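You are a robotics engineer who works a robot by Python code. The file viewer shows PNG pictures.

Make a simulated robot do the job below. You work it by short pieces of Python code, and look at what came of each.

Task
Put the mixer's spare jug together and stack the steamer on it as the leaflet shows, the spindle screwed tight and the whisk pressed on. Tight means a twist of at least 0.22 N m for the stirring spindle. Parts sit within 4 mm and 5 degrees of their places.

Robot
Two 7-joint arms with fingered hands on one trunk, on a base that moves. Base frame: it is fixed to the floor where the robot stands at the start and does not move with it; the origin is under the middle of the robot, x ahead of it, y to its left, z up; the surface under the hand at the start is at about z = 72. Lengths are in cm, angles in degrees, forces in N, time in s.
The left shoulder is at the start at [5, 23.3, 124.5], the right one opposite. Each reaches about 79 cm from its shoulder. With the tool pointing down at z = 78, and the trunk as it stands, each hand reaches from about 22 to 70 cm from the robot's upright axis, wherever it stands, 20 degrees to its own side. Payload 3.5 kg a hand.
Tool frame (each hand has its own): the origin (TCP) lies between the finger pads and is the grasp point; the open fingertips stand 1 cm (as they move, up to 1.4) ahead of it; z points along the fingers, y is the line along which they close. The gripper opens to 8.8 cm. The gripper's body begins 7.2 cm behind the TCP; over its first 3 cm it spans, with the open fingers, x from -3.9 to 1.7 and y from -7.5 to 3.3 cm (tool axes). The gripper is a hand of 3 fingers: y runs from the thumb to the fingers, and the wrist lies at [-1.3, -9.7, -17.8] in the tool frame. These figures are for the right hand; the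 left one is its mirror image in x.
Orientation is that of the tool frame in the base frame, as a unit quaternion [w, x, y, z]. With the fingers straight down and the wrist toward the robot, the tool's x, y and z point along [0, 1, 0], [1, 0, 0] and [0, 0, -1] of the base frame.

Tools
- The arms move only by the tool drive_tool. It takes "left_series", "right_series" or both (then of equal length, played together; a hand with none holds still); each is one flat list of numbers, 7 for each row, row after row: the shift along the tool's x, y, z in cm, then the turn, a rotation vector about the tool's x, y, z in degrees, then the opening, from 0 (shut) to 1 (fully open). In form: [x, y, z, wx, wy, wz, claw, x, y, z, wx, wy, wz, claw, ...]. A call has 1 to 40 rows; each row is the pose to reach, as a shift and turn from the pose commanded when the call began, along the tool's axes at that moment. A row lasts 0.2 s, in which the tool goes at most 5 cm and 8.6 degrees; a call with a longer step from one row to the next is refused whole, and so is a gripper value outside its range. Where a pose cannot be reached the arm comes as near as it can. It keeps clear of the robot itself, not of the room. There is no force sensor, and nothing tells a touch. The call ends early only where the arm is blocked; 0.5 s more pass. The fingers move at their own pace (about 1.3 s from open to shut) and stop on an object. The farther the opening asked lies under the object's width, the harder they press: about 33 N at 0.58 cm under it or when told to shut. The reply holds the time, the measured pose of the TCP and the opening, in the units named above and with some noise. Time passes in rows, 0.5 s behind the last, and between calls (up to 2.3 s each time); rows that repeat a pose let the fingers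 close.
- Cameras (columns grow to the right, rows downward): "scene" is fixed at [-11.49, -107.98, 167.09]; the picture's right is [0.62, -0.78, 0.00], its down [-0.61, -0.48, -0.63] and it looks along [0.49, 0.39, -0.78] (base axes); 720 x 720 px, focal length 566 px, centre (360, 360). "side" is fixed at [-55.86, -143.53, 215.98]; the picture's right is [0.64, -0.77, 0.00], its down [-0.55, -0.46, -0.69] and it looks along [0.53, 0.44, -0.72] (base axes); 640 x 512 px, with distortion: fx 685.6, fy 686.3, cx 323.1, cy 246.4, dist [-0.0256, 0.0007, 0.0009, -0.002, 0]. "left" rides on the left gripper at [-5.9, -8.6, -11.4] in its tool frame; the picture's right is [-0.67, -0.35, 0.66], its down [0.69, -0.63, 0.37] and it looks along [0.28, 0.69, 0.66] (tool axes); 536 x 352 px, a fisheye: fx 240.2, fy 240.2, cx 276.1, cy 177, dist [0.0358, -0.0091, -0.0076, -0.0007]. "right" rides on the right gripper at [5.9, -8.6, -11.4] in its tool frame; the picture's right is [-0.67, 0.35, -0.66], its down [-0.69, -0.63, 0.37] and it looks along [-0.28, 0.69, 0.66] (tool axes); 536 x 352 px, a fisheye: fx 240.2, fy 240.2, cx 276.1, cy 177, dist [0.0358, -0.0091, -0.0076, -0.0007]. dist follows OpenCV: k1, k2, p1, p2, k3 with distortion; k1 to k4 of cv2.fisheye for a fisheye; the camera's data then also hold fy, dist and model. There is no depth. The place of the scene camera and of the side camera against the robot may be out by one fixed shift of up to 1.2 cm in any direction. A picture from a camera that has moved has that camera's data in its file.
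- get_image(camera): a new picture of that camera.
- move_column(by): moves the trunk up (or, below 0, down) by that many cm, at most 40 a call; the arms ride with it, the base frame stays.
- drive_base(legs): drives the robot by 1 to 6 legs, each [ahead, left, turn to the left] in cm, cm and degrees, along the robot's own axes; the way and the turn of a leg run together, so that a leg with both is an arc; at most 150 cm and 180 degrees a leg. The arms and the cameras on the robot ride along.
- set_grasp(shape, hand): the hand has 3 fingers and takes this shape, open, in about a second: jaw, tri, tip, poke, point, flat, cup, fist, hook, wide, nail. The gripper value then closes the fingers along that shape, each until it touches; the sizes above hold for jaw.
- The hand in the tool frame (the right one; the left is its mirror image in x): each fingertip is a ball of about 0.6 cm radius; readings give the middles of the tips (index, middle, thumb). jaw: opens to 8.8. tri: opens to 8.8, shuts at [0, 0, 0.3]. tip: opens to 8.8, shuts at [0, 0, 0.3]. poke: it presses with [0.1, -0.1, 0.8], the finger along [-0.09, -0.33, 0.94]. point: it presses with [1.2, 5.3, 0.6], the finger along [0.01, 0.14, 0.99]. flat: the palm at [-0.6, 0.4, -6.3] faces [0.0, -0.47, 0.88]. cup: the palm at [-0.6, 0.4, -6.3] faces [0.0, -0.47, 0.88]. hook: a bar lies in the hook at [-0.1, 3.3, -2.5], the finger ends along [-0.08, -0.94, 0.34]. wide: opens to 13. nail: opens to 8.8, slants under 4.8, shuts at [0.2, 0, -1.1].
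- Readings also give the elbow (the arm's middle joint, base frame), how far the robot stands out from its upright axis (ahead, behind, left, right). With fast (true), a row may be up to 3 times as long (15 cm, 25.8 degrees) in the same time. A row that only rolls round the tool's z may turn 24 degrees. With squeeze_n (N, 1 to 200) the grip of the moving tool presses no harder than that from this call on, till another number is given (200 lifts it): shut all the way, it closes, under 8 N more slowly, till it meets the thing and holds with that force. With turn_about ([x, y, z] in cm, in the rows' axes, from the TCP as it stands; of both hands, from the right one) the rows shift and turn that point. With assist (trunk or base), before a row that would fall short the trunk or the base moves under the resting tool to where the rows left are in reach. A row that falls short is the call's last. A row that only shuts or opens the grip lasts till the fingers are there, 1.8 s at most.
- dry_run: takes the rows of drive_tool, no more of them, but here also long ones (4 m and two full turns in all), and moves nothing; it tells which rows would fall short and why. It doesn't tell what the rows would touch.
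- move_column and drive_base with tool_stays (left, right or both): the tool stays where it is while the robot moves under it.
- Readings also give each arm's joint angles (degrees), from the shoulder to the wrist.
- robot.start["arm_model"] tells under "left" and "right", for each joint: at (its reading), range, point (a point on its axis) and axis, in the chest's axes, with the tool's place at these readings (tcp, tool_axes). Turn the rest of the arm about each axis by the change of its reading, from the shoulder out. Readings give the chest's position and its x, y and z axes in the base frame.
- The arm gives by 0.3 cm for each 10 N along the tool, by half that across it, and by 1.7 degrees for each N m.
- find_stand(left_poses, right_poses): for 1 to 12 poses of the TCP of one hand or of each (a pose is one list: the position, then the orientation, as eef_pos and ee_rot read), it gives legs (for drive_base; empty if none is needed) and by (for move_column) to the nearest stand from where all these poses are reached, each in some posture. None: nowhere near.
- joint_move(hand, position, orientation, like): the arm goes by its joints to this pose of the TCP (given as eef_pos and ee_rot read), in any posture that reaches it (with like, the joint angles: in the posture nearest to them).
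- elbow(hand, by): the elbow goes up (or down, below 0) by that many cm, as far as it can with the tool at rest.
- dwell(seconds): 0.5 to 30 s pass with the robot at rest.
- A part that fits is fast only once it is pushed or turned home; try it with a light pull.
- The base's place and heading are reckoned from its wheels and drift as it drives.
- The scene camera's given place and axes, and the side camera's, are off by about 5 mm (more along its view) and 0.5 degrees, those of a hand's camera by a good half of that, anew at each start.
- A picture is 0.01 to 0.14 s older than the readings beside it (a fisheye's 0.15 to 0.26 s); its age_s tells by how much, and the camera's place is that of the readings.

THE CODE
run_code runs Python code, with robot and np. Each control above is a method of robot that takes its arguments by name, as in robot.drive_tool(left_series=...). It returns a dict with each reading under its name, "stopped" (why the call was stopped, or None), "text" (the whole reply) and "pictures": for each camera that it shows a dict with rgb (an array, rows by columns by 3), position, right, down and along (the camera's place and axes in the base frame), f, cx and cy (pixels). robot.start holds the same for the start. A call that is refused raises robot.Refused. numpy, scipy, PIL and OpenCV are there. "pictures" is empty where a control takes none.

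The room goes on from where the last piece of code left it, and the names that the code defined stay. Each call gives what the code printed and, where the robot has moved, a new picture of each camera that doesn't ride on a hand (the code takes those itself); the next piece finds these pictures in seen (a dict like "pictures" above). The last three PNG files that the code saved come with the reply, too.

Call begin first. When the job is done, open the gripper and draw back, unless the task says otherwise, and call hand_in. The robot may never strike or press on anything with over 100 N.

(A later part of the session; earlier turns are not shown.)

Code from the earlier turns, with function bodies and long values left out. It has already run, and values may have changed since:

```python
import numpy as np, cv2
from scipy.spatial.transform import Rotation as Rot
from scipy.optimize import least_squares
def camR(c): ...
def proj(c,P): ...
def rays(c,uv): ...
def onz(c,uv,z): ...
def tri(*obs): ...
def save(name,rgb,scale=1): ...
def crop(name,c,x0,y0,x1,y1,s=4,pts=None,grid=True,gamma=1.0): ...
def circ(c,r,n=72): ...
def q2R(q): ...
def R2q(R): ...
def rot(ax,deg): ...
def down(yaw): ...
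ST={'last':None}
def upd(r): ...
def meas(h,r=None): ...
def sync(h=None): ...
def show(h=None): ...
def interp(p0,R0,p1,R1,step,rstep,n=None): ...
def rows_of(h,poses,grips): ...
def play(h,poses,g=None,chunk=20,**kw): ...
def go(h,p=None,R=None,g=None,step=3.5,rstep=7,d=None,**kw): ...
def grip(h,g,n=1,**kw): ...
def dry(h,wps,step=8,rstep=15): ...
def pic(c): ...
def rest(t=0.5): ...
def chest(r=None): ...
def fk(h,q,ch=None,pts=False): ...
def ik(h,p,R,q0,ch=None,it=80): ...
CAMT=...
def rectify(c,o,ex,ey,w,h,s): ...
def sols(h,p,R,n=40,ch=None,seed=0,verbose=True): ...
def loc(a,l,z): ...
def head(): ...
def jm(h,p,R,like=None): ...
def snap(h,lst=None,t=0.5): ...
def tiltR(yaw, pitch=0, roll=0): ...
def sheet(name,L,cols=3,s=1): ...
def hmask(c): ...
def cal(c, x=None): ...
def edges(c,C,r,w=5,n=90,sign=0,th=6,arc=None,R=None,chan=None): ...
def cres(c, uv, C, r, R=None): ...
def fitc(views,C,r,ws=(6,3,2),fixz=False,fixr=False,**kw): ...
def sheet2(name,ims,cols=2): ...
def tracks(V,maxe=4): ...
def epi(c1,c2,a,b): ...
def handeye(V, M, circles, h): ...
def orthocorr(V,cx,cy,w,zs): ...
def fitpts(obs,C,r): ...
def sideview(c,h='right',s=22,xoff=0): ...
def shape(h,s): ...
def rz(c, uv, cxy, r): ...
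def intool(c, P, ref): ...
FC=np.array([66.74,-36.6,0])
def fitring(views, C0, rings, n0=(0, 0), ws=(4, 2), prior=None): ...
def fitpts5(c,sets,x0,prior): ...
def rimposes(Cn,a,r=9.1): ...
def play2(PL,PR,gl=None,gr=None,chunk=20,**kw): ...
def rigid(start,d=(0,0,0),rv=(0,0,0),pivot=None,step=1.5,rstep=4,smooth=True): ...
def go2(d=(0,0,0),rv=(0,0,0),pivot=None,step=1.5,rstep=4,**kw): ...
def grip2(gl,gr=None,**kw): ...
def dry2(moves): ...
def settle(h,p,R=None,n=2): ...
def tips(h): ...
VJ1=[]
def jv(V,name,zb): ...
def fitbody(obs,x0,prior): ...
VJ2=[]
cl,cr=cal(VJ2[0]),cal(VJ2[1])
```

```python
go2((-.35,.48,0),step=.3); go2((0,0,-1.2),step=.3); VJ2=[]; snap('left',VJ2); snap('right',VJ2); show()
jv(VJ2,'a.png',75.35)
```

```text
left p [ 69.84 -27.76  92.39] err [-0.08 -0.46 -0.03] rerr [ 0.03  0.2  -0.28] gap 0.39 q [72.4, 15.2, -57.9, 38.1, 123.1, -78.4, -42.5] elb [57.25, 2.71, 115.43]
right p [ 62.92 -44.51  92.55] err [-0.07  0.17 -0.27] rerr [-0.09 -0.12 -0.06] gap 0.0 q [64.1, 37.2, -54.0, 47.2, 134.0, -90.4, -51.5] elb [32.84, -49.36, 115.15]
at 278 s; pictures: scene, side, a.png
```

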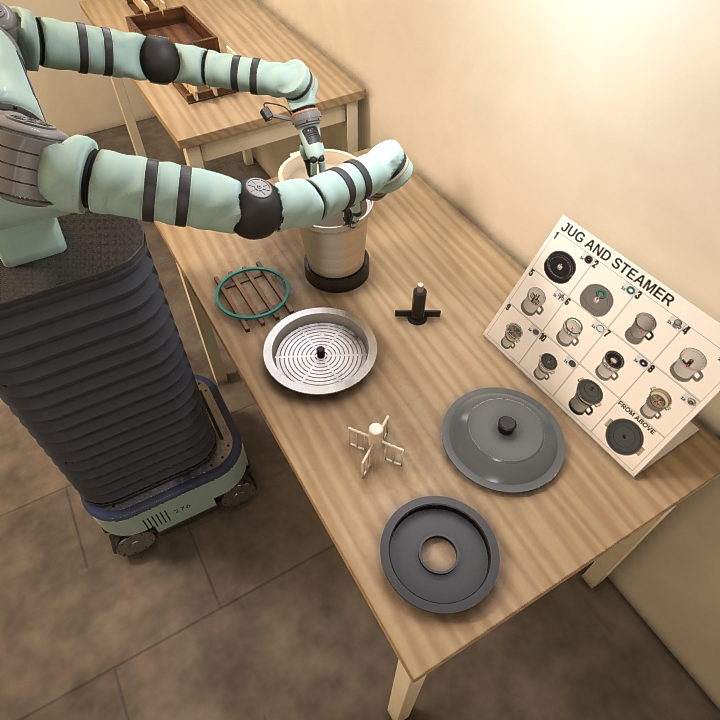

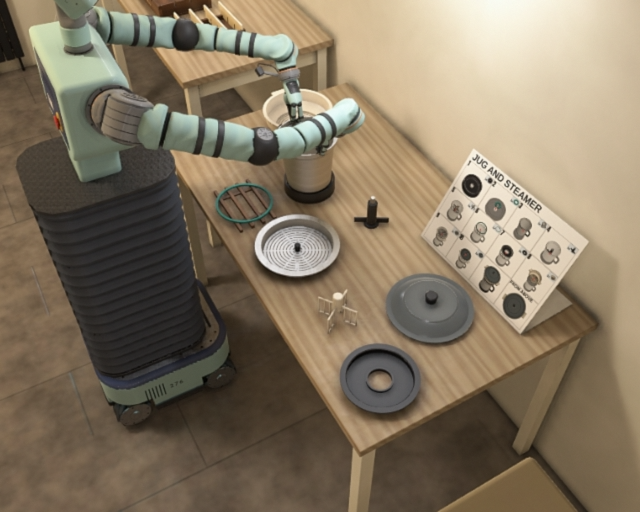

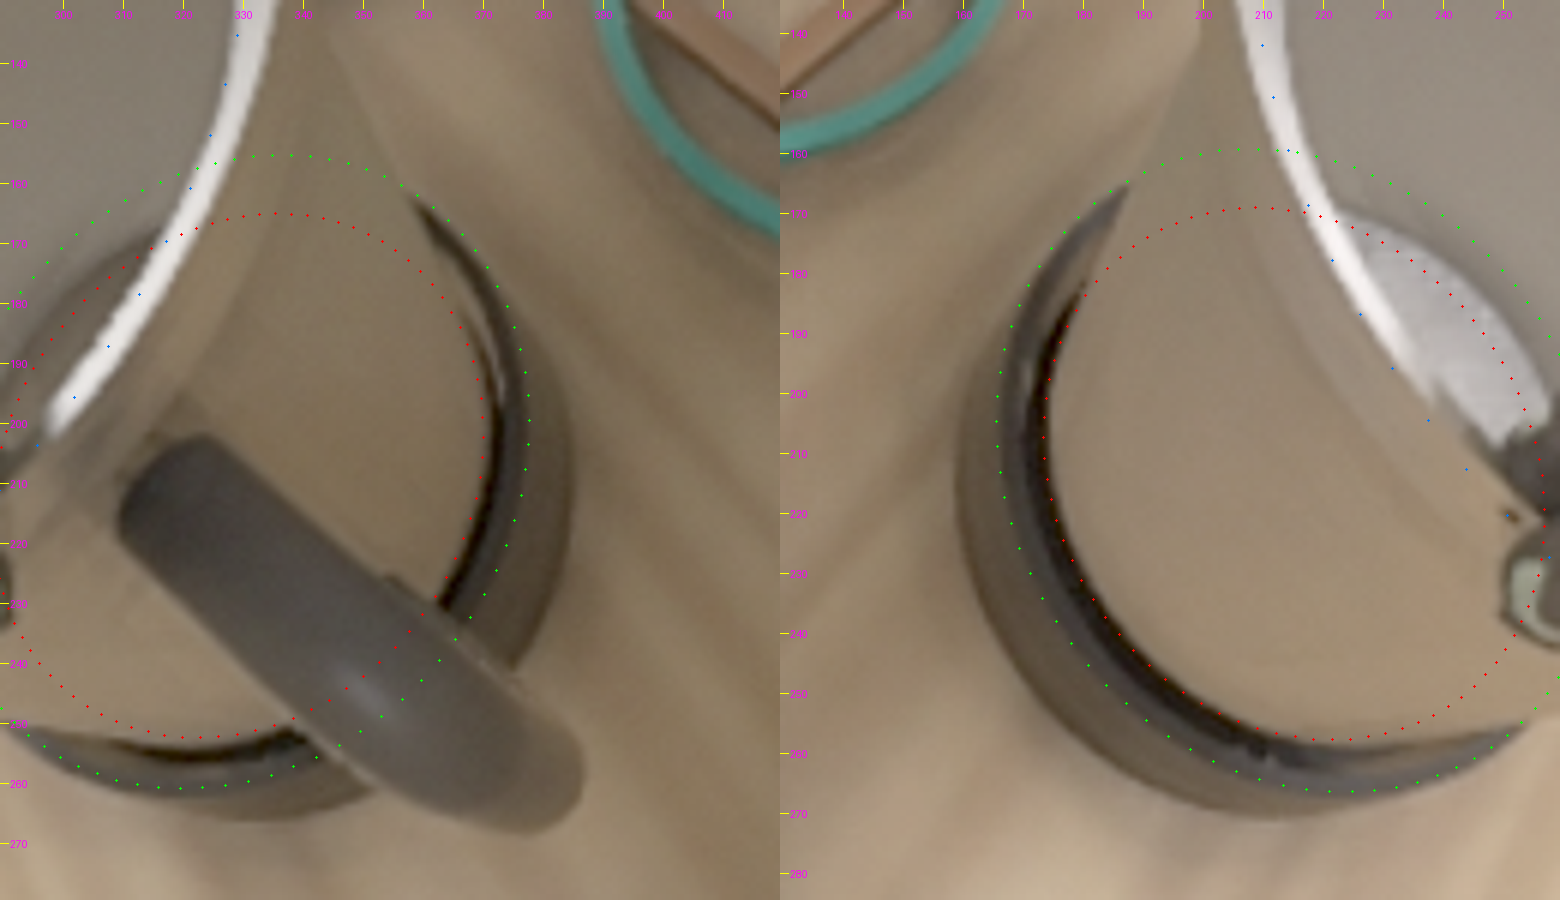

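```python
for d in ((.05,-.1,-.5),(.05,-.03,-.3),(.05,0,-.25),(.05,0,-.2)):
    go2(d,step=.25); rest(); show()
VJ2=[]; snap('left',VJ2); snap('right',VJ2); jv(VJ2,'a.png',74.45)
```

```text
left p [ 69.85 -27.85  91.74] err [-0.12 -0.45 -0.18] rerr [ 0.23  0.05 -0.42] gap 0.37 q [72.5, 14.2, -57.7, 36.1, 123.0, -78.3, -43.8] elb [56.96, 1.88, 115.16]
right p [ 63.16 -44.65  92.04] err [ 0.12  0.13 -0.28] rerr [-0.06 -0.   -0.06] gap 0.0 q [63.9, 36.6, -53.9, 46.0, 133.7, -90.3, -52.4] elb [33.02, -49.18, 114.94]
left p [ 69.96 -27.75  91.57] err [-0.06 -0.32 -0.05] rerr [ 0.12  0.07 -0.28] gap 0.37 q [72.5, 13.6, -57.5, 34.7, 123.1, -78.4, -44.7] elb [56.6, 1.75, 115.25]
right p [ 63.14 -44.66  91.62] err [ 0.05  0.15 -0.4 ] rerr [-0.06 -0.   -0.06] gap 0.0 q [64.0, 35.8, -53.8, 44.5, 133.6, -90.4, -53.3] elb [33.43, -48.93, 114.9]
left p [ 70.06 -27.89  91.28] err [-0.01 -0.46 -0.09] rerr [ 0.12  0.07 -0.28] gap 0.37 q [72.7, 12.8, -57.2, 32.8, 123.2, -78.5, -45.8] elb [56.65, 1.68, 115.15]
right p [ 63.13 -44.72  91.57] err [-0.01  0.09 -0.2 ] rerr [-0.07 -0.   -0.17] gap 0.0 q [63.9, 35.5, -53.8, 44.0, 133.5, -90.4, -53.6] elb [33.26, -48.81, 114.85]
left p [ 70.15 -27.79  91.1 ] err [ 0.03 -0.36 -0.07] rerr [ 0.15  0.18 -0.17] gap 0.37 q [72.9, 12.0, -57.0, 31.1, 123.5, -78.8, -46.8] elb [56.72, 1.35, 115.08]
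right p [ 63.31 -44.64  91.23] err [ 0.12  0.17 -0.34] rerr [-0.07 -0.   -0.17] gap 0.0 q [64.0, 35.2, -53.7, 43.5, 133.4, -90.3, -53.9] elb [33.48, -48.55, 114.88]
at 284 s; pictures: scene, side, a.png
```

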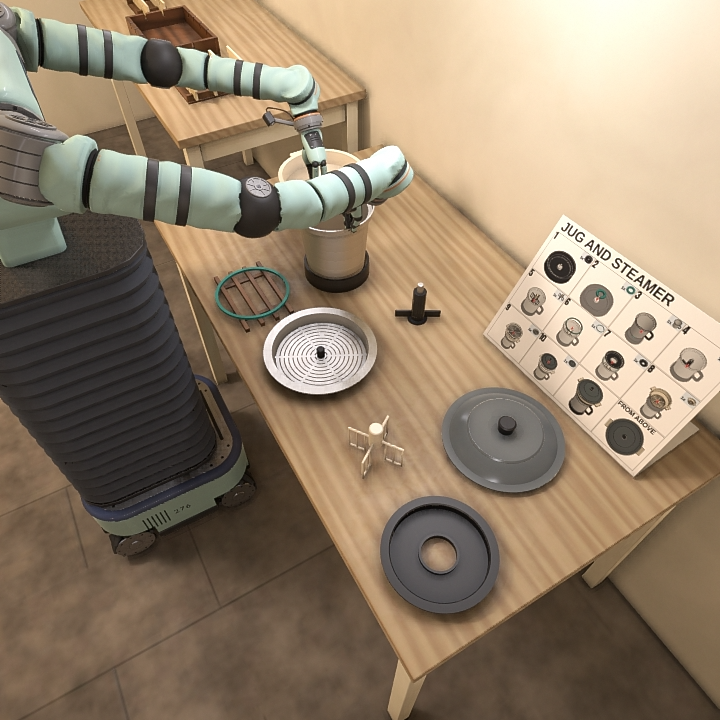

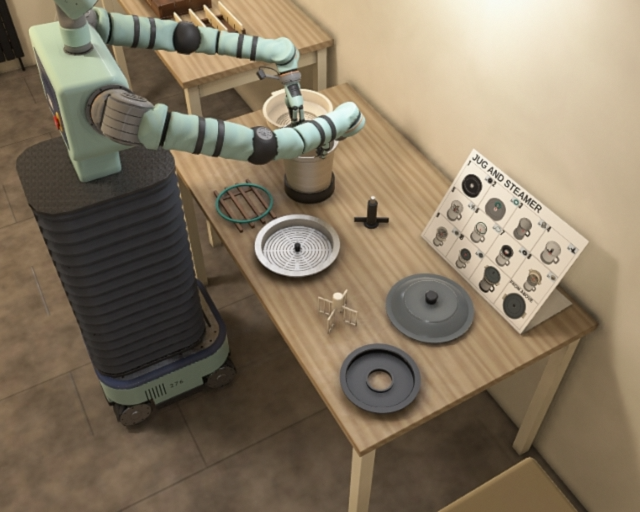

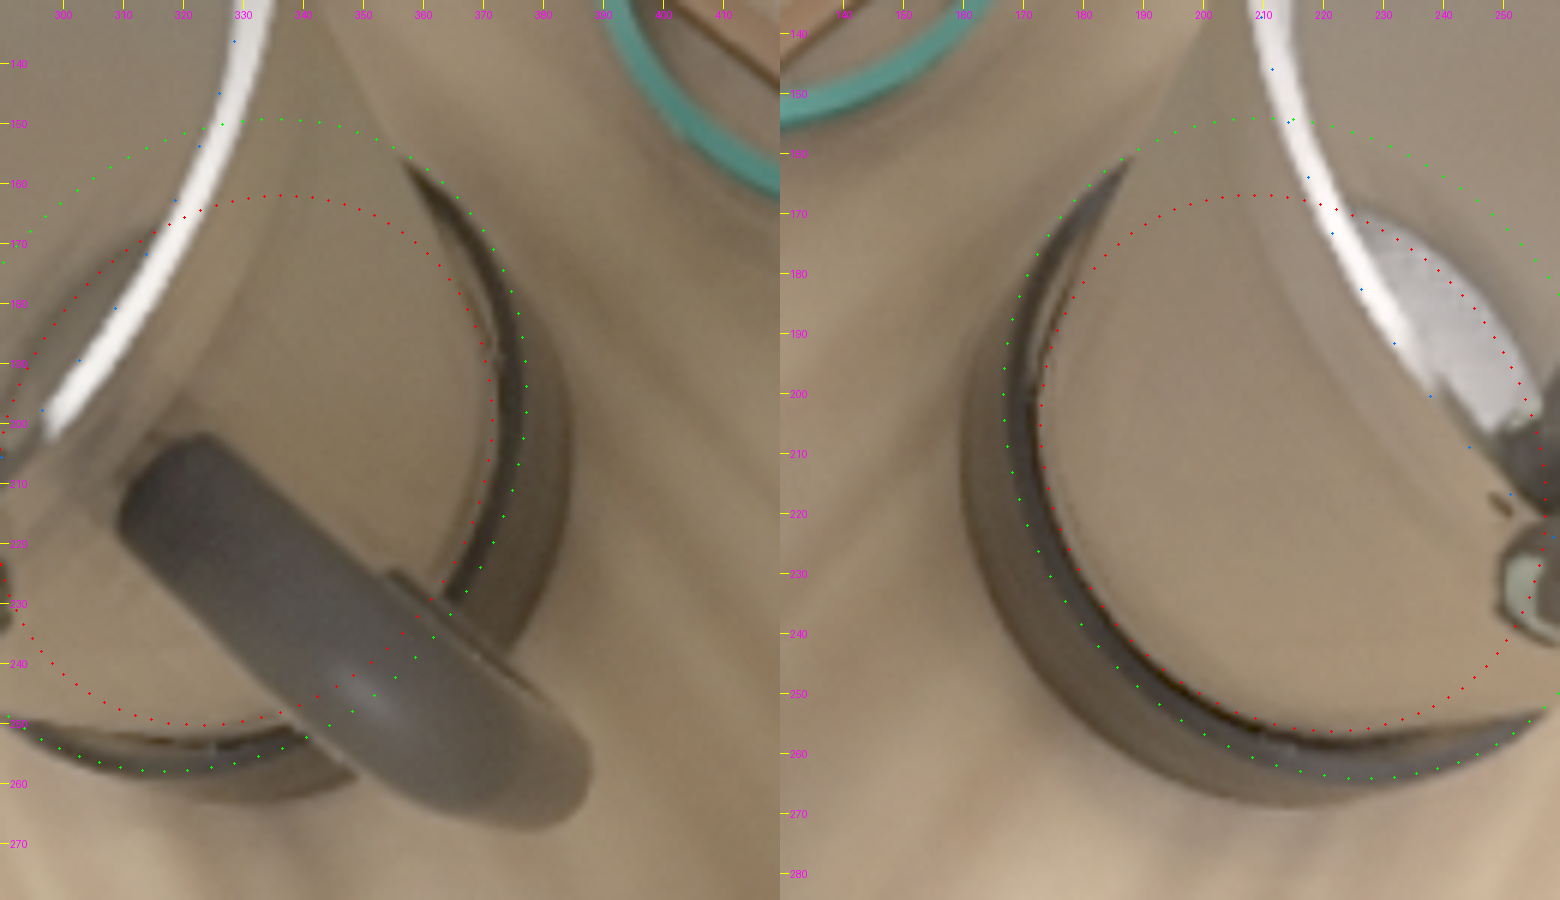

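```python
go2((0,0,-.25)); rest(); show()
grip2(.3); rest(); print(ST['last']['left_fingertips'],ST['last']['right_fingertips'])
go2((0,0,5),step=1); show()
go('left',loc(50,22,104),down(head()-25)); 
VK=[]
Rv=tiltR(-5,0); p=np.array([FC[0],FC[1],112])-Rv@CAMT['right'][0]; go('right',p,Rv); c=snap('right',VK); show()
save('a.png',c['rgb'],2)
```

```text
left p [ 70.14 -27.9   91.02] err [ 0.02 -0.47  0.1 ] rerr [ 0.01  0.09 -0.17] gap 0.37 q [72.7, 12.1, -56.9, 31.2, 123.3, -78.6, -46.9] elb [56.5, 1.07, 114.99]
right p [ 63.19 -44.62  91.29] err [ 0.    0.19 -0.03] rerr [-0.06 -0.   -0.06] gap 0.0 q [64.0, 34.9, -53.7, 42.8, 133.4, -90.5, -54.3] elb [33.86, -48.68, 114.82]
[[-0.76, 1.96, 0.34], [0.83, 1.93, 0.26], [0.0, -1.97, 0.35]] [[0.65, 1.89, 0.3], [-0.67, 1.87, 0.23], [0.09, -2.0, 0.13]]
left p [ 70.01 -27.53  96.  ] err [-0.11 -0.1   0.08] rerr [ 0.24  0.04 -0.06] gap 2.59 q [75.4, 19.0, -59.8, 43.6, 126.0, -80.0, -37.2] elb [58.5, 3.61, 117.25]
right p [ 63.07 -44.74  96.15] err [-0.12  0.07 -0.17] rerr [ 0.03 -0.14 -0.06] gap 2.74 q [66.0, 40.1, -52.9, 51.8, 135.5, -93.4, -46.1] elb [33.05, -50.35, 116.56]
left p [ 72.82  -4.89 103.89] err [ 0.09 -0.09 -0.11] rerr [-0.11 -0.04  0.11] gap 2.59 q [68.4, 73.6, -67.1, 112.5, 83.1, -60.2, 53.5] elb [57.42, 30.01, 125.35]
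right p [ 74.66 -43.07 100.35] err [-0.13  0.16 -0.25] rerr [ 0.08  0.08 -0.11] gap 2.74 q [80.6, 37.6, -75.4, 60.3, 86.8, -56.4, 43.0] elb [36.29, -48.15, 122.24]
at 296 s; pictures: scene, side, a.png
```

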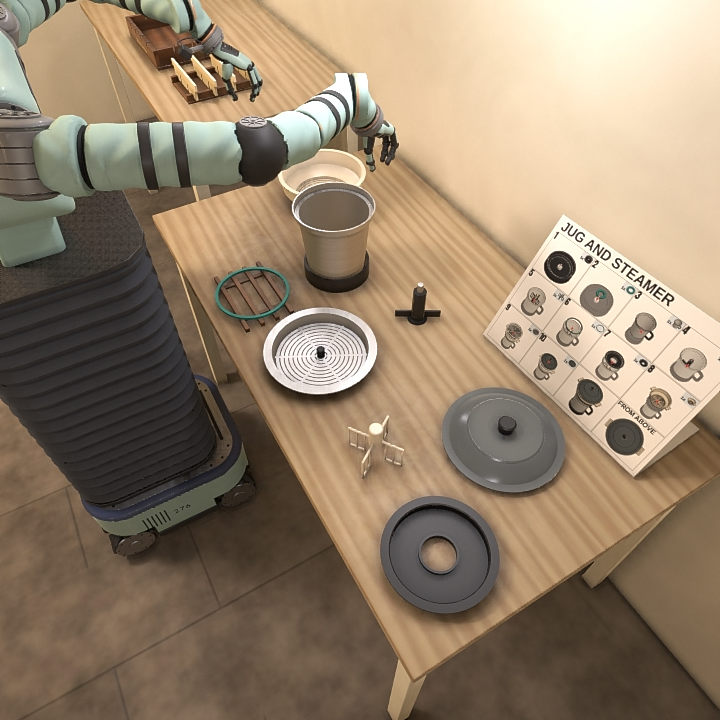

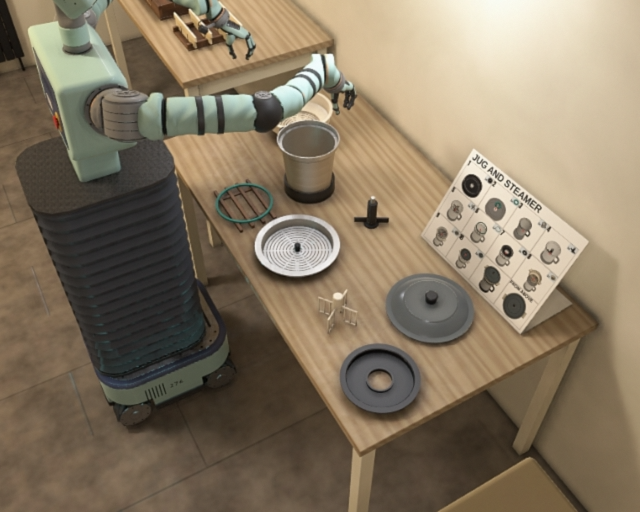

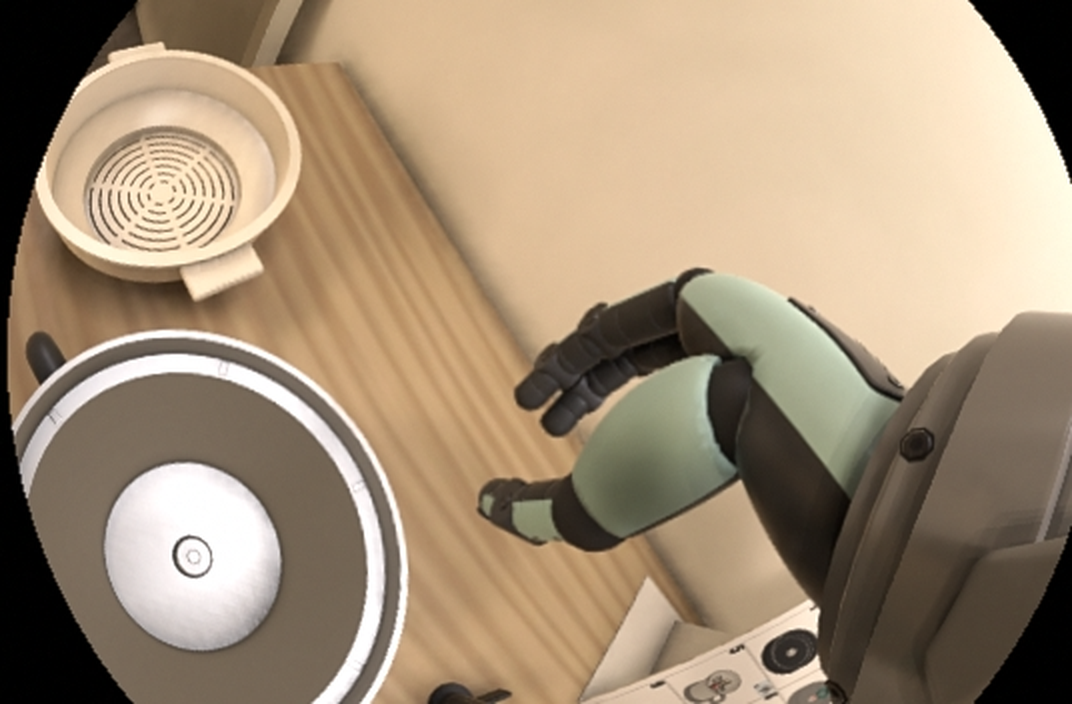

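```python
for p,R in [([69,-44,99],tiltR(-23,-8)),([66,-38,98],tiltR(20,-10)),([72,-50,97],tiltR(-50,-5,0)),([68,-66,92],tiltR(-10,0)),([65.8,-61.2,87],tiltR(-10,0))]:
    go('right',p,R); snap('right',VK)
show('right'); sheet('a.png',VK,2,1.2)
rim=fitring(VK[:4],[FC[0],FC[1],91.55],[(9.24,0,dict(sign=-1)),(7.88,-1.55,dict(sign=1))])
```

```text
clock: 305.8
left_eef_pos: [72.77, -4.95, 103.92]
left_ee_rot: [0.001, 0.933, 0.361, 0.0]
left_finger_gap: 2.59
left_shape: tri
left_fingertips: [[-0.76, 1.96, 0.34], [0.83, 1.93, 0.26], [0.0, -1.97, 0.35]]
left_joint angles: [68.6, 73.8, -67.0, 112.7, 83.3, -60.4, 53.6]
left_elbow: [57.42, 30.01, 125.35]
right_eef_pos: [68.35, -64.66, 92.05]
right_ee_rot: [-0.004, 0.781, 0.625, -0.001]
right_finger_gap: 2.74
right_shape: tri
right_fingertips: [[0.65, 1.89, 0.3], [-0.67, 1.87, 0.23], [0.09, -2.0, 0.13]]
right_joint angles: [71.5, 31.3, -53.4, 9.9, 104.3, -50.3, -15.6]
right_elbow: [36.81, -46.87, 117.52]
right hand out of reach, approached as far as the arm can: row 6 (row 6: the arm is stretched; short by 1.2 cm and 3.0 degrees)
right joints allow a turn about the tool's z of: [0.0, 0.0]
trunk travel left (down, up): [-31.5, 13.9]
robot x, y, heading: [18.11, -5.7, -22.8]
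stands out: [74.5, 25.5, 54.8, 43.4]
chest position: [17.04, -5.09, 123.9]
chest axes: [[0.9212, -0.3848, -0.057], [0.3854, 0.9227, 0.0], [0.0526, -0.022, 0.9984]]
Traceback (most recent call last):
  File "code62", line 3, in <module>
    go('right',p,R); snap('right',VK)
    ~~^^^^^^^^^^^^^
RuntimeError: stopped
at 306 s; pictures: scene, side
```

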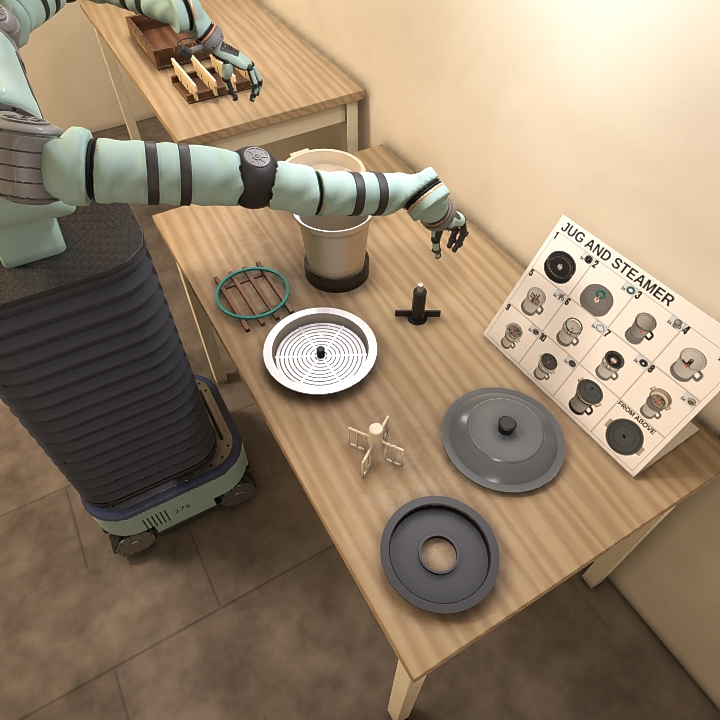

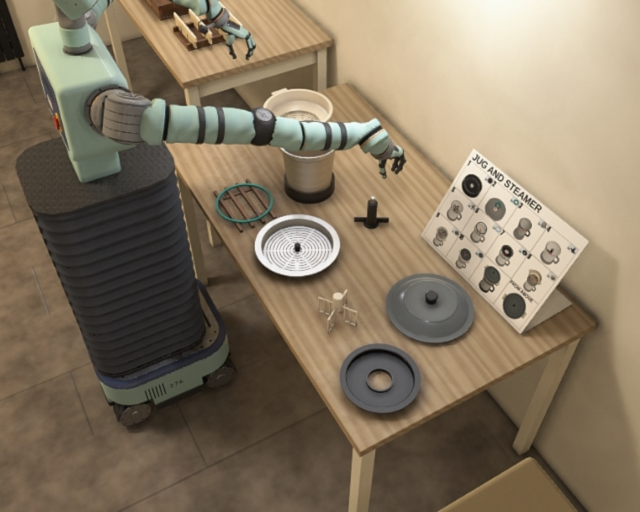

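```python
snap('right',VK)
go('right',[63,-60,94],tiltR(-15,0)); show('right')
r=upd(robot.move_column(by=-11,tool_stays='both')); print(r['chest position']); show()
grip('right',.62)
for p,R in [([66,-66,89],tiltR(-15,0)),([65.8,-61.2,86],tiltR(-15,0))]:
    go('right',p,R); snap('right',VK)
show('right'); sheet('a.png',VK[1:],2,1.2)
rim=fitring(VK[:4],[FC[0],FC[1],91.55],[(9.24,0,dict(sign=-1)),(7.88,-1.55,dict(sign=1))])
```

```text
right p [ 62.7  -60.13  93.99] err [-0.3  -0.13 -0.01] rerr [-0.41 -0.03  0.05] gap 2.74 q [66.7, 60.5, -75.7, 71.1, 84.0, -43.6, 37.4] elb [25.27, -56.43, 120.79]
[20.23, -6.39, 112.53]
left p [ 72.82  -4.95 104.07] err [ 0.09 -0.15  0.07] rerr [-0.11 -0.04  0.11] gap 2.59 q [86.1, 84.4, -60.2, 119.4, 103.9, -73.6, 56.1] elb [58.89, 30.59, 119.26]
right p [ 62.78 -60.21  94.12] err [-0.22 -0.21  0.12] rerr [-0.25 -0.05  0.05] gap 2.74 q [79.3, 75.9, -70.3, 88.7, 92.2, -58.4, 45.4] elb [24.14, -59.59, 115.14]
right p [ 65.64 -61.3   86.1 ] err [-0.16 -0.1   0.1 ] rerr [-0.23  0.11 -0.11] gap 5.32 q [73.4, 65.6, -71.3, 75.6, 86.0, -49.7, 39.6] elb [27.66, -58.27, 110.52]
ring [ 66.83 -36.63  91.37   1.58   1.32] n [[47, 53], [79, 90], [58, 55], [32, 34]] med 0.29
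at 314 s; pictures: scene, side, a.png
```

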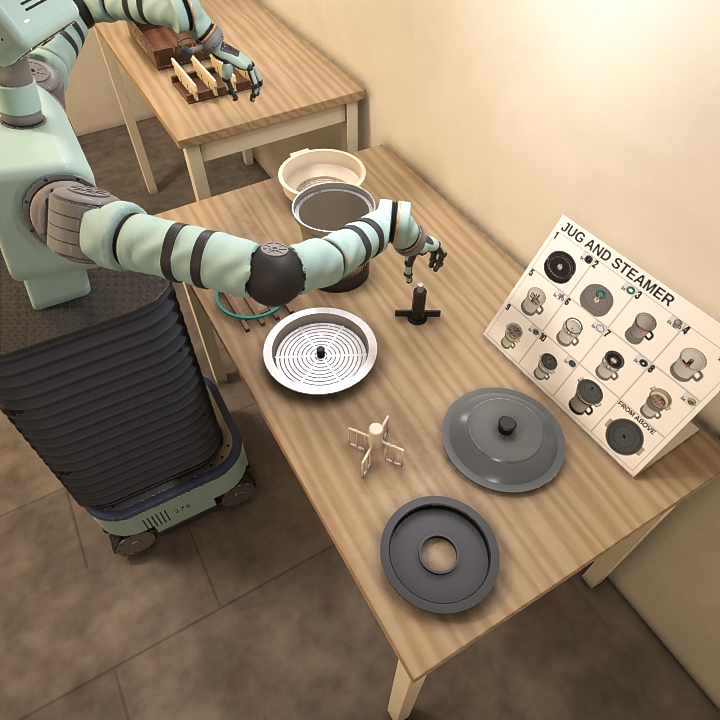

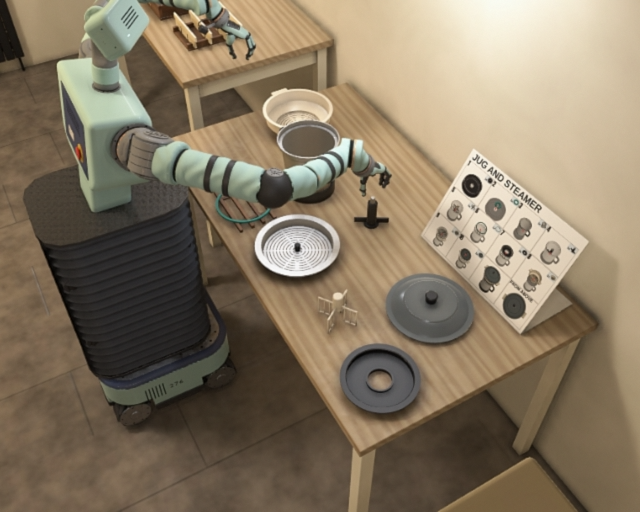

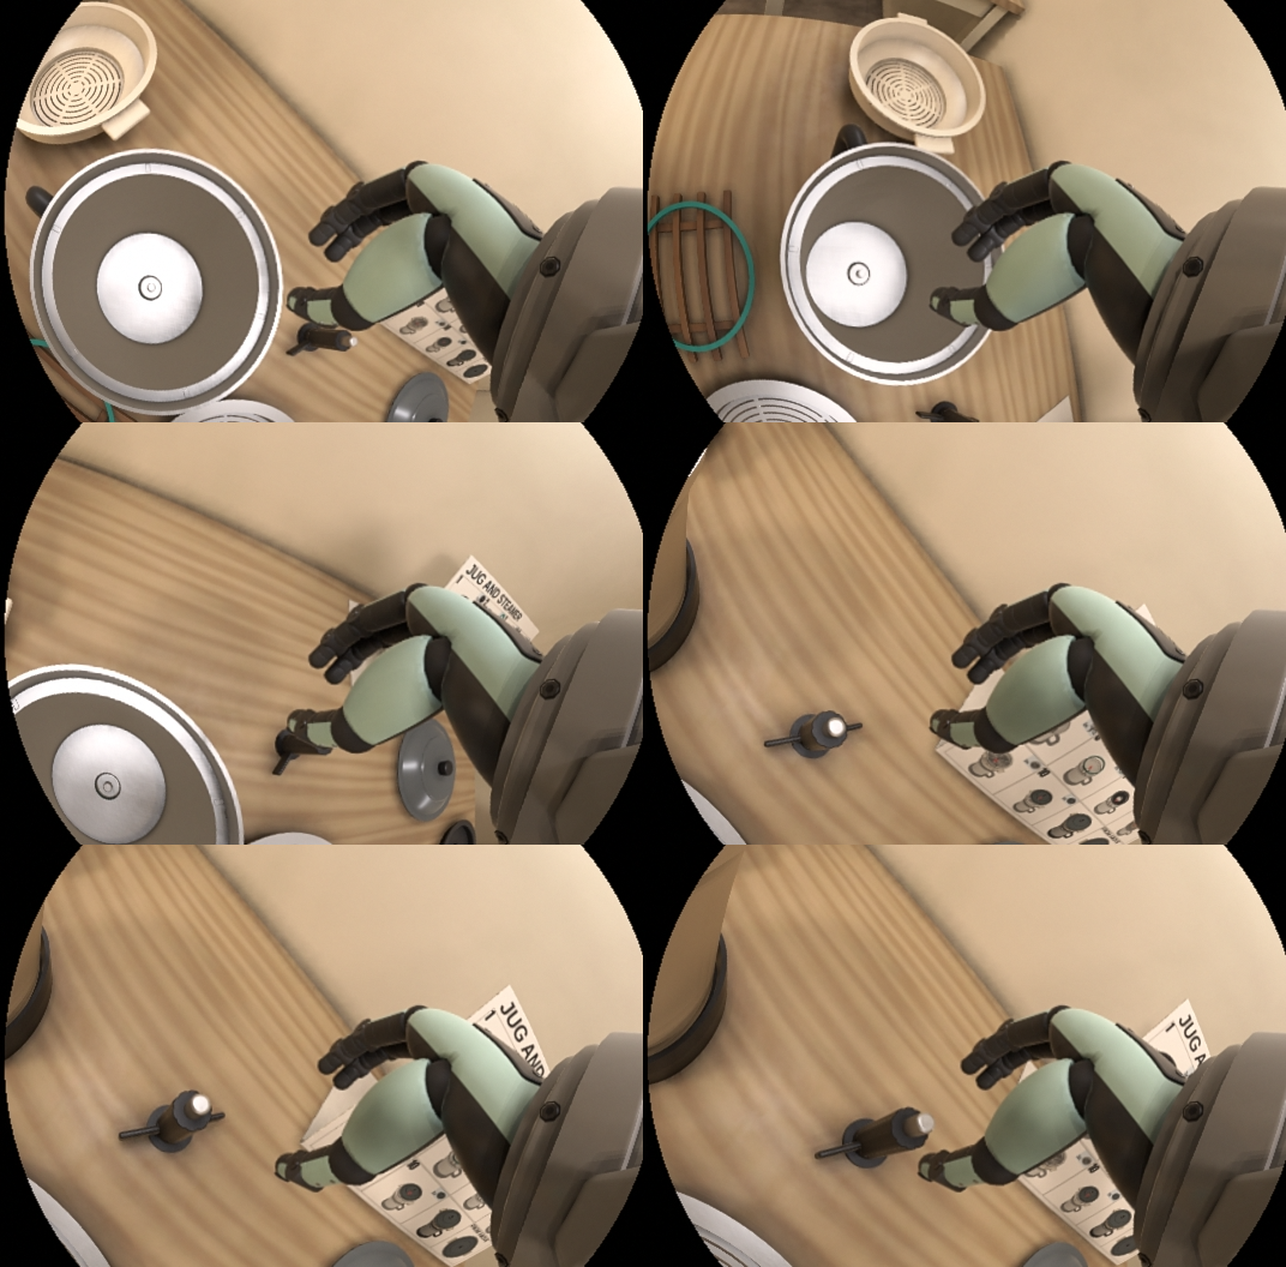

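```python
C=[cal(c) for c in VK]
rim=fitc(VK[:4],[FC[0],FC[1],91.5],9.24,ws=(3,2),sign=-1)
led=fitc(VK[:4],[FC[0],FC[1],90],7.88,ws=(3,2),sign=1)
flo=fitc(VK[:4],[FC[0],FC[1],74.8],6.4,ws=(3,2),sign=-1)
for k in range(4): 
    a=fitc([VK[k]],rim[:3],rim[3],ws=(3,2),sign=-1,fixz=True); b=fitc([VK[k]],flo[:3],flo[3],ws=(3,2),sign=-1,fixz=True)
sheet2('a.png',[crop(None,C[i],int(u)-20,int(v)-20,int(u)+20,int(v)+20,10,pts=[[FC[0],FC[1],76.1],circ([FC[0],FC[1],74.8],1.46,24)],gamma=1.6) for i in range(4) for u,v in proj(C[i],[FC[0],FC[1],75])],4)
sheet2('b.png',[crop(None,C[i],int(u)-45,int(v)-35,int(u)+35,int(v)+35,8,pts=[[65.8,-61.2,82.6],circ([65.8,-61.2,80.63],1.4,24)],gamma=.55) for i in (4,5,6) for u,v in proj(C[i],[65.8,-61.2,80])],3)
```

```text
circle [ 66.74 -36.56  91.5    9.16] n [47, 78, 59, 32] med 0.32
circle [ 66.74 -36.52  89.93   7.84] n [53, 90, 55, 34] med 0.39
circle [ 66.72 -36.51  74.97   6.49] n [90, 90, 90, 61] med 0.24
circle [ 66.75 -36.48  91.5    9.22] n [47] med 0.11
circle [ 66.75 -36.44  74.97   6.5 ] n [90] med 0.07
circle [ 66.7  -36.5   91.5    9.14] n [78] med 0.08
circle [ 66.7  -36.46  74.97   6.48] n [90] med 0.05
circle [ 66.76 -36.58  91.5    9.16] n [58] med 0.08
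circle [ 66.73 -36.58  74.97   6.49] n [90] med 0.07
circle [ 66.8  -36.68  91.5    9.07] n [32] med 0.08
circle [ 66.74 -36.61  74.97   6.45] n [62] med 0.07
at 314 s; pictures: a.png, b.png
```

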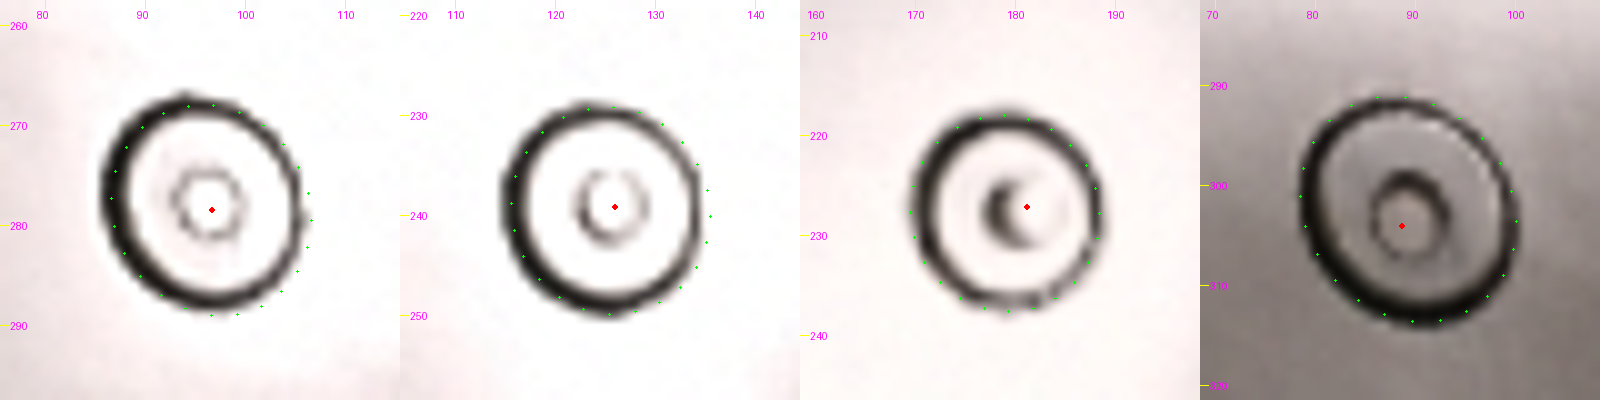

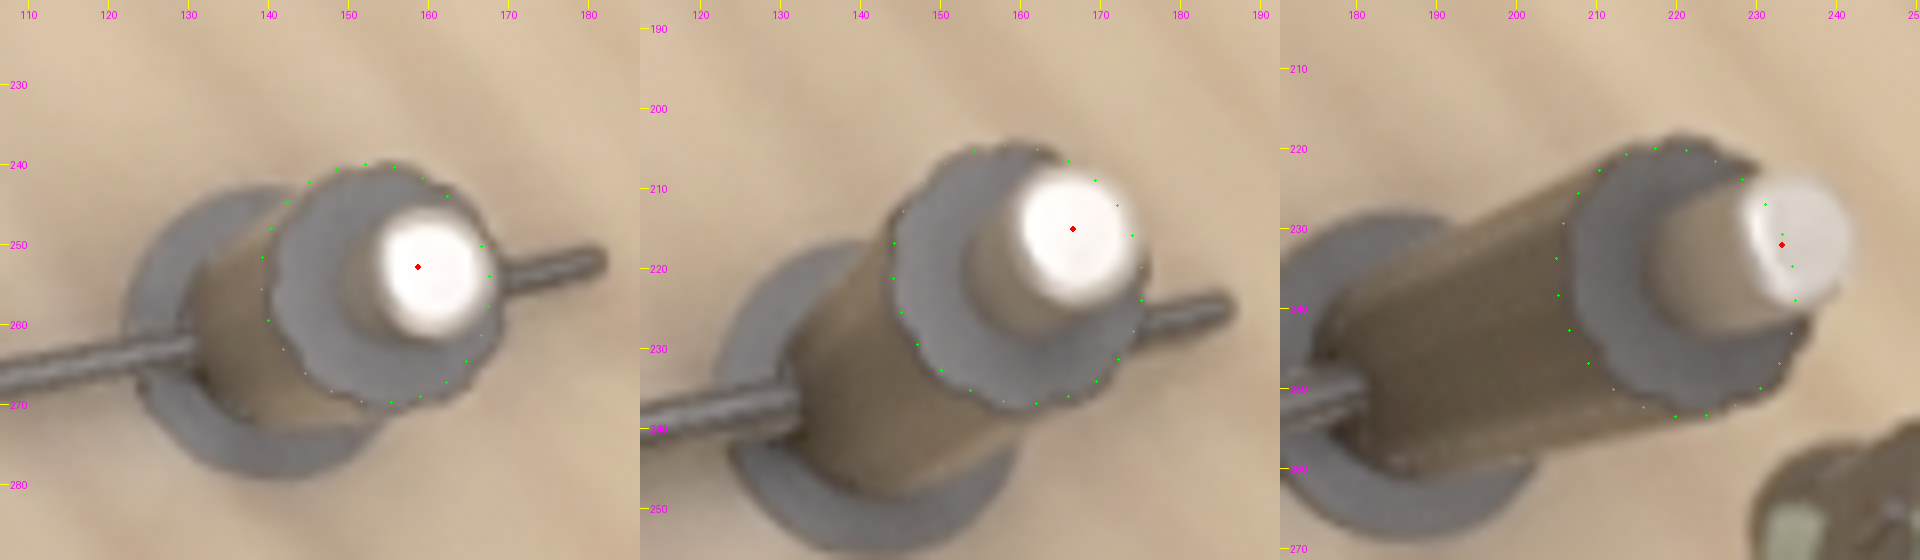

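```python
FC=np.array([66.75,-36.58,0])
SP=tri((C[4],(160.5,253)),(C[5],(166.6,215.3)),(C[6],(235.7,231)))[0]; print(SP)
Rs=tiltR(-15,0); pg=np.array([SP[0],SP[1],80.1])
settle('right',pg+[0,0,4.5],Rs); go('right',d=[0,0,-4.5],step=1.2); settle('right',pg,Rs,n=1); show('right')
s0=snap('right')
r=grip('right',0,squeeze_n=20); s1=snap('right'); print(ST['last']['right_finger_gap'],ST['last']['right_fingertips']); show('right')
go('right',d=[0,0,2],step=.7); s2=snap('right'); print(ST['last']['right_finger_gap'],ST['last']['right_fingertips']); show('right')
def spv(k,P): return crop(None,cal(k),160,170,330,310,3.7,gamma=.55,pts=P)
F_=circ([SP[0],SP[1],72.26],2.24,36); T_=circ([SP[0],SP[1],80.63],1.42,24)
sheet2('a.png',[spv(s0,[F_,T_]),spv(s1,[F_,T_]),spv(s2,[intool(s2,F_,s1),intool(s2,T_,s1)])],3)
```

```text
[ 65.77 -61.22  82.9 ]
right p [ 65.76 -61.25  80.18] err [-0.1  -0.14  0.03] rerr [-0.09 -0.07  0.02] gap 5.32 q [68.3, 60.6, -71.3, 69.8, 82.0, -42.8, 36.0] elb [28.63, -57.59, 107.33]
2.09 [[0.71, 1.62, 0.26], [-0.81, 1.68, 0.33], [0.11, -1.85, 0.27]]
right p [ 65.76 -61.26  80.15] err [-0.1  -0.15  0.  ] rerr [-0.09 -0.07  0.02] gap 2.09 q [68.3, 60.6, -71.3, 69.8, 82.0, -42.8, 36.0] elb [28.53, -57.59, 106.96]
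2.07 [[0.71, 1.62, 0.26], [-0.81, 1.68, 0.33], [0.02, -1.86, 0.16]]
right p [ 65.78 -61.32  82.17] err [-0.08 -0.21  0.02] rerr [-0.09 -0.07  0.02] gap 2.07 q [70.6, 62.6, -72.6, 72.0, 83.8, -44.3, 37.2] elb [28.37, -57.73, 108.65]
at 323 s; pictures: scene, side, a.png
```

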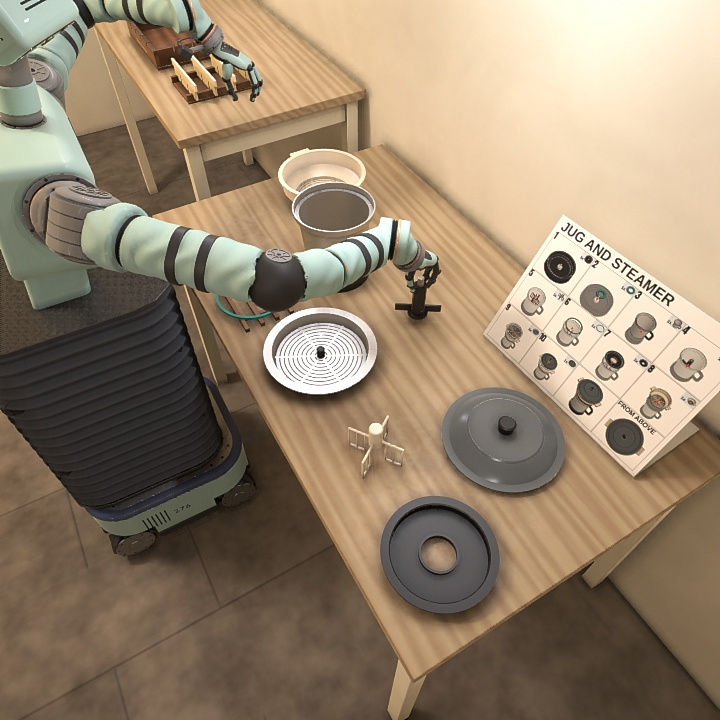

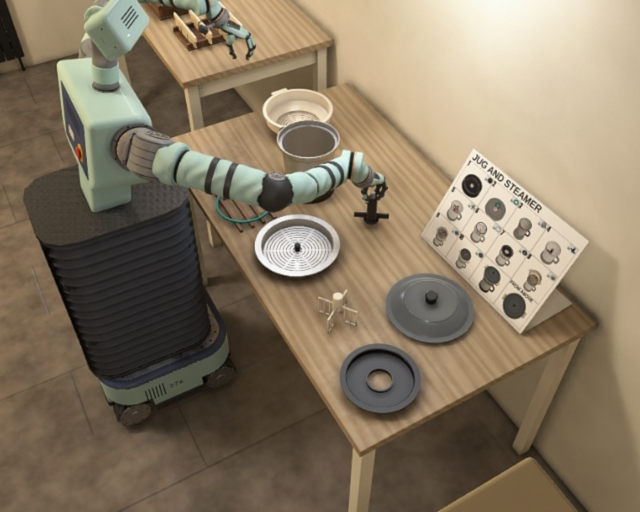

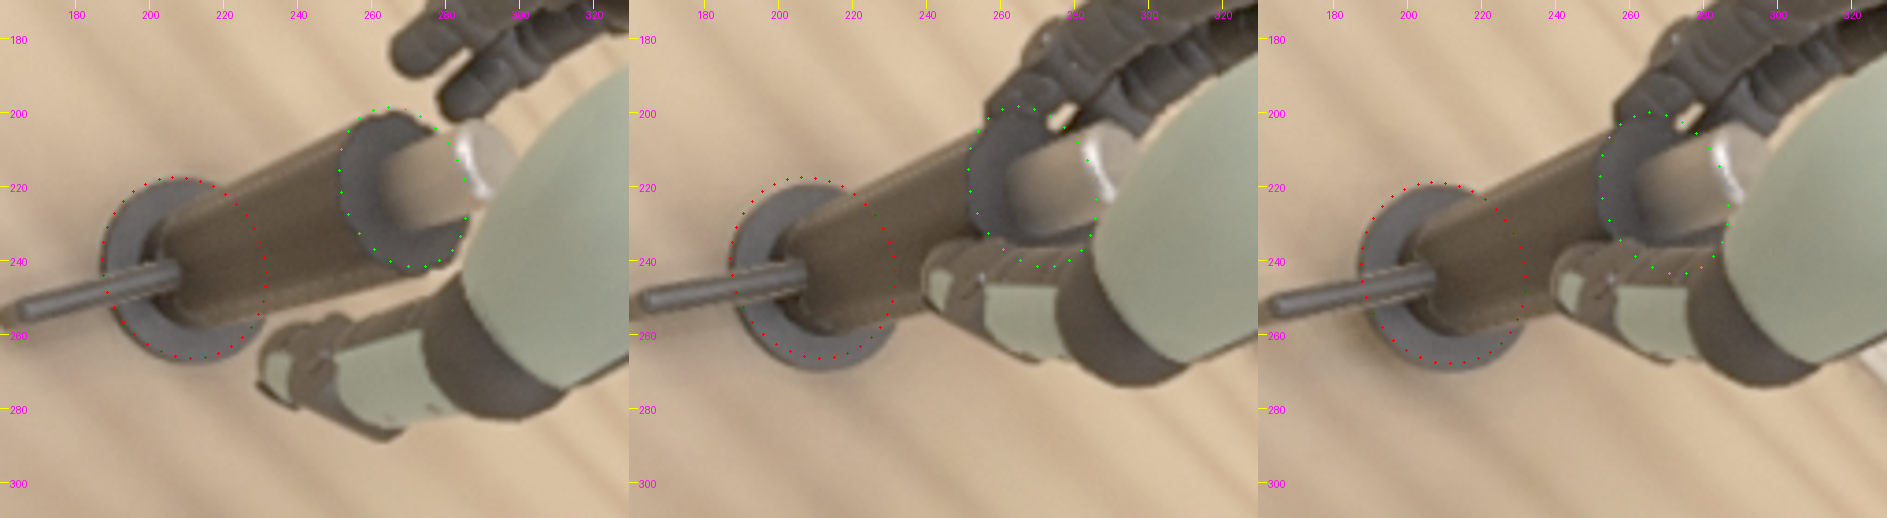

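```python
go('right',d=[0,0,20.5],step=2.5); show('right')
go('right',[FC[0],FC[1],102.5],down(20),step=2.5); show('right')
P=np.array([FC[0],FC[1],83.0])
dry('right',[(P,down(20)),(P,down(80))],rstep=10)
dry('right',[(P,down(20)),(P,down(-60)),(P,down(-130))],rstep=10)
q=ST['last']['right_joint angles']
for yw in (20,40,60,80,60,20,-20,-50,-80,-110):
    q,e=ik('right',P,down(yw),q); print(yw,q.round(0),round(e,2),fk('right',q,None,True)[2][3])
```

```text
right p [ 65.73 -61.12 102.66] err [-0.13 -0.01  0.01] rerr [-0.25 -0.05  0.02] gap 2.07 q [89.3, 72.0, -68.3, 77.0, 104.3, -70.0, 39.5] elb [27.26, -58.41, 118.04]
right p [ 66.65 -36.82 102.33] err [-0.1  -0.24 -0.17] rerr [-0.07 -0.09  0.04] gap 2.06 q [93.4, 60.2, -67.2, 97.9, 105.5, -69.7, 37.6] elb [33.17, -55.79, 117.97]
9 rows: every row is in reach
right fingertips at the last pose, as now bent (base frame): [[66.2, -35.1, 82.7], [67.7, -35.2, 82.7], [66.3, -38.5, 82.8]]
18 rows: right hand would fall short: row 18 (row 18: joint 3, 5, 7 at its end (1 is at the shoulder); short by 0.1 cm and 8.0 degrees; another posture of the arm reaches the last pose; with assist the robot looks for a place from which the rows are in reach)
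right fingertips at the last pose, as now bent (base frame): [[66.2, -38.3, 82.7], [64.9, -37.5, 82.7], [67.8, -35.3, 82.8]]
20 [ 74.  52. -73.  93.  79. -50.  34.] 0.02 [ 33.41 -54.51 106.92]
40 [ 74.  50. -72.  85. 104. -50.  -5.] 0.0 [ 34.04 -54.08 106.98]
60 [ 74.  45. -67.  74. 124. -64. -34.] 0.01 [ 35.54 -52.54 105.74]
80 [ 76.  39. -65.  60. 137. -83. -52.] 0.01 [ 38.15 -49.89 105.32]
60 [ 74.  46. -68.  74. 125. -63. -34.] 0.0 [ 35.61 -52.57 105.99]
20 [ 82.  53. -84.  93.  80. -42.  36.] 0.01 [ 34.42 -54.43 110.18]
-20 [ 81.  47. -82.  99.  63. -76. 102.] 0.0 [ 36.42 -52.61 108.79]
-50 [  83.   39.  -82.   93.   76. -102.  138.] 0.01 [ 39.56 -49.26 108.17]
-80 [  87.   30.  -84.   80.   96. -121.  169.] 0.01 [ 42.56 -45.06 108.36]
-110 [ 115.   10. -137.   60.  146.  -90.  170.] 0.01 [ 46.73 -33.15 118.05]
at 328 s; pictures: scene, side
```

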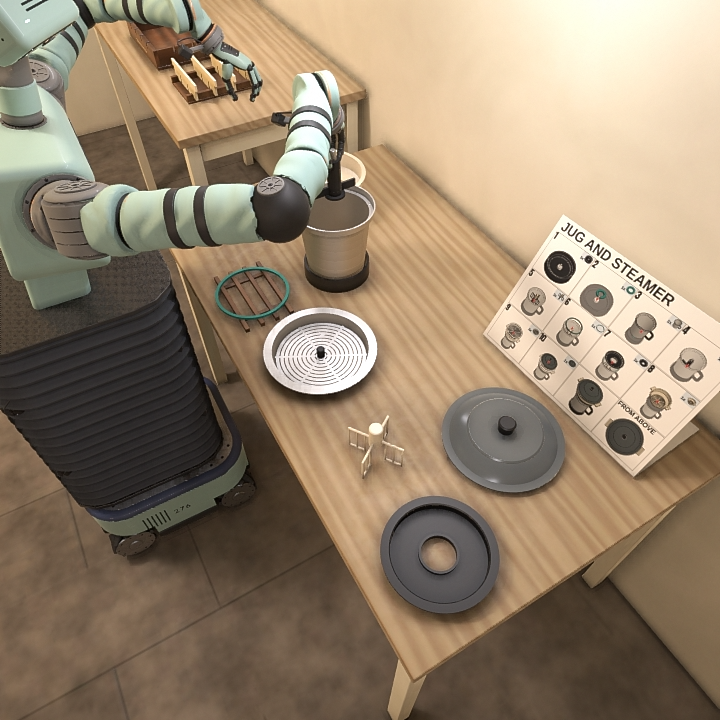

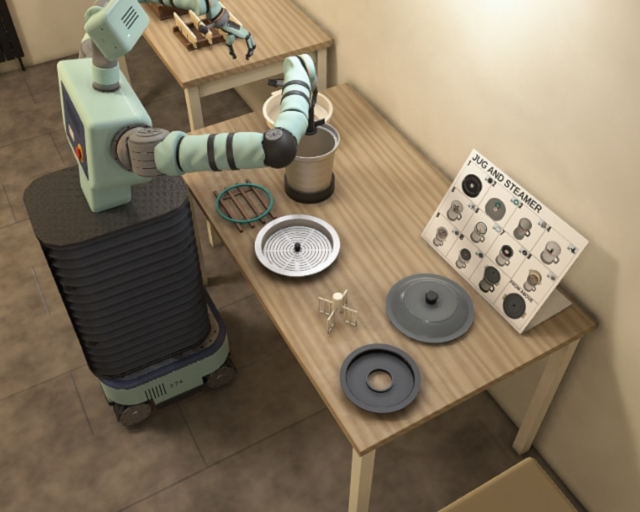

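```python
go('right',[FC[0]+.1,FC[1]+.1,92],down(20),step=2); c0=snap('right')
go('right',[FC[0]+.1,FC[1]+.1,86],down(20),step=1.5); c=snap('right'); show('right')
def jugv(k,s=4.5):
    P=[circ([FC[0],FC[1],74.9],6.48,72),circ([FC[0],FC[1],74.8],1.46,24),circ(k['tp']+k['tR']@np.array([0,0,7.85]),2.24,36),circ([FC[0],FC[1],91.5],9.16,120)]
    return crop(None,cal(k),130,150,330,320,s,gamma=.7,pts=P)
sheet2('a.png',[jugv(c0),jugv(c)])
```

```text
right p [ 66.6  -36.52  85.97] err [-0.25 -0.04 -0.03] rerr [-0.16 -0.03  0.04] gap 2.06 q [76.0, 53.5, -71.0, 96.5, 81.7, -54.6, 36.6] elb [33.25, -55.43, 108.17]
at 332 s; pictures: scene, side, a.png
```

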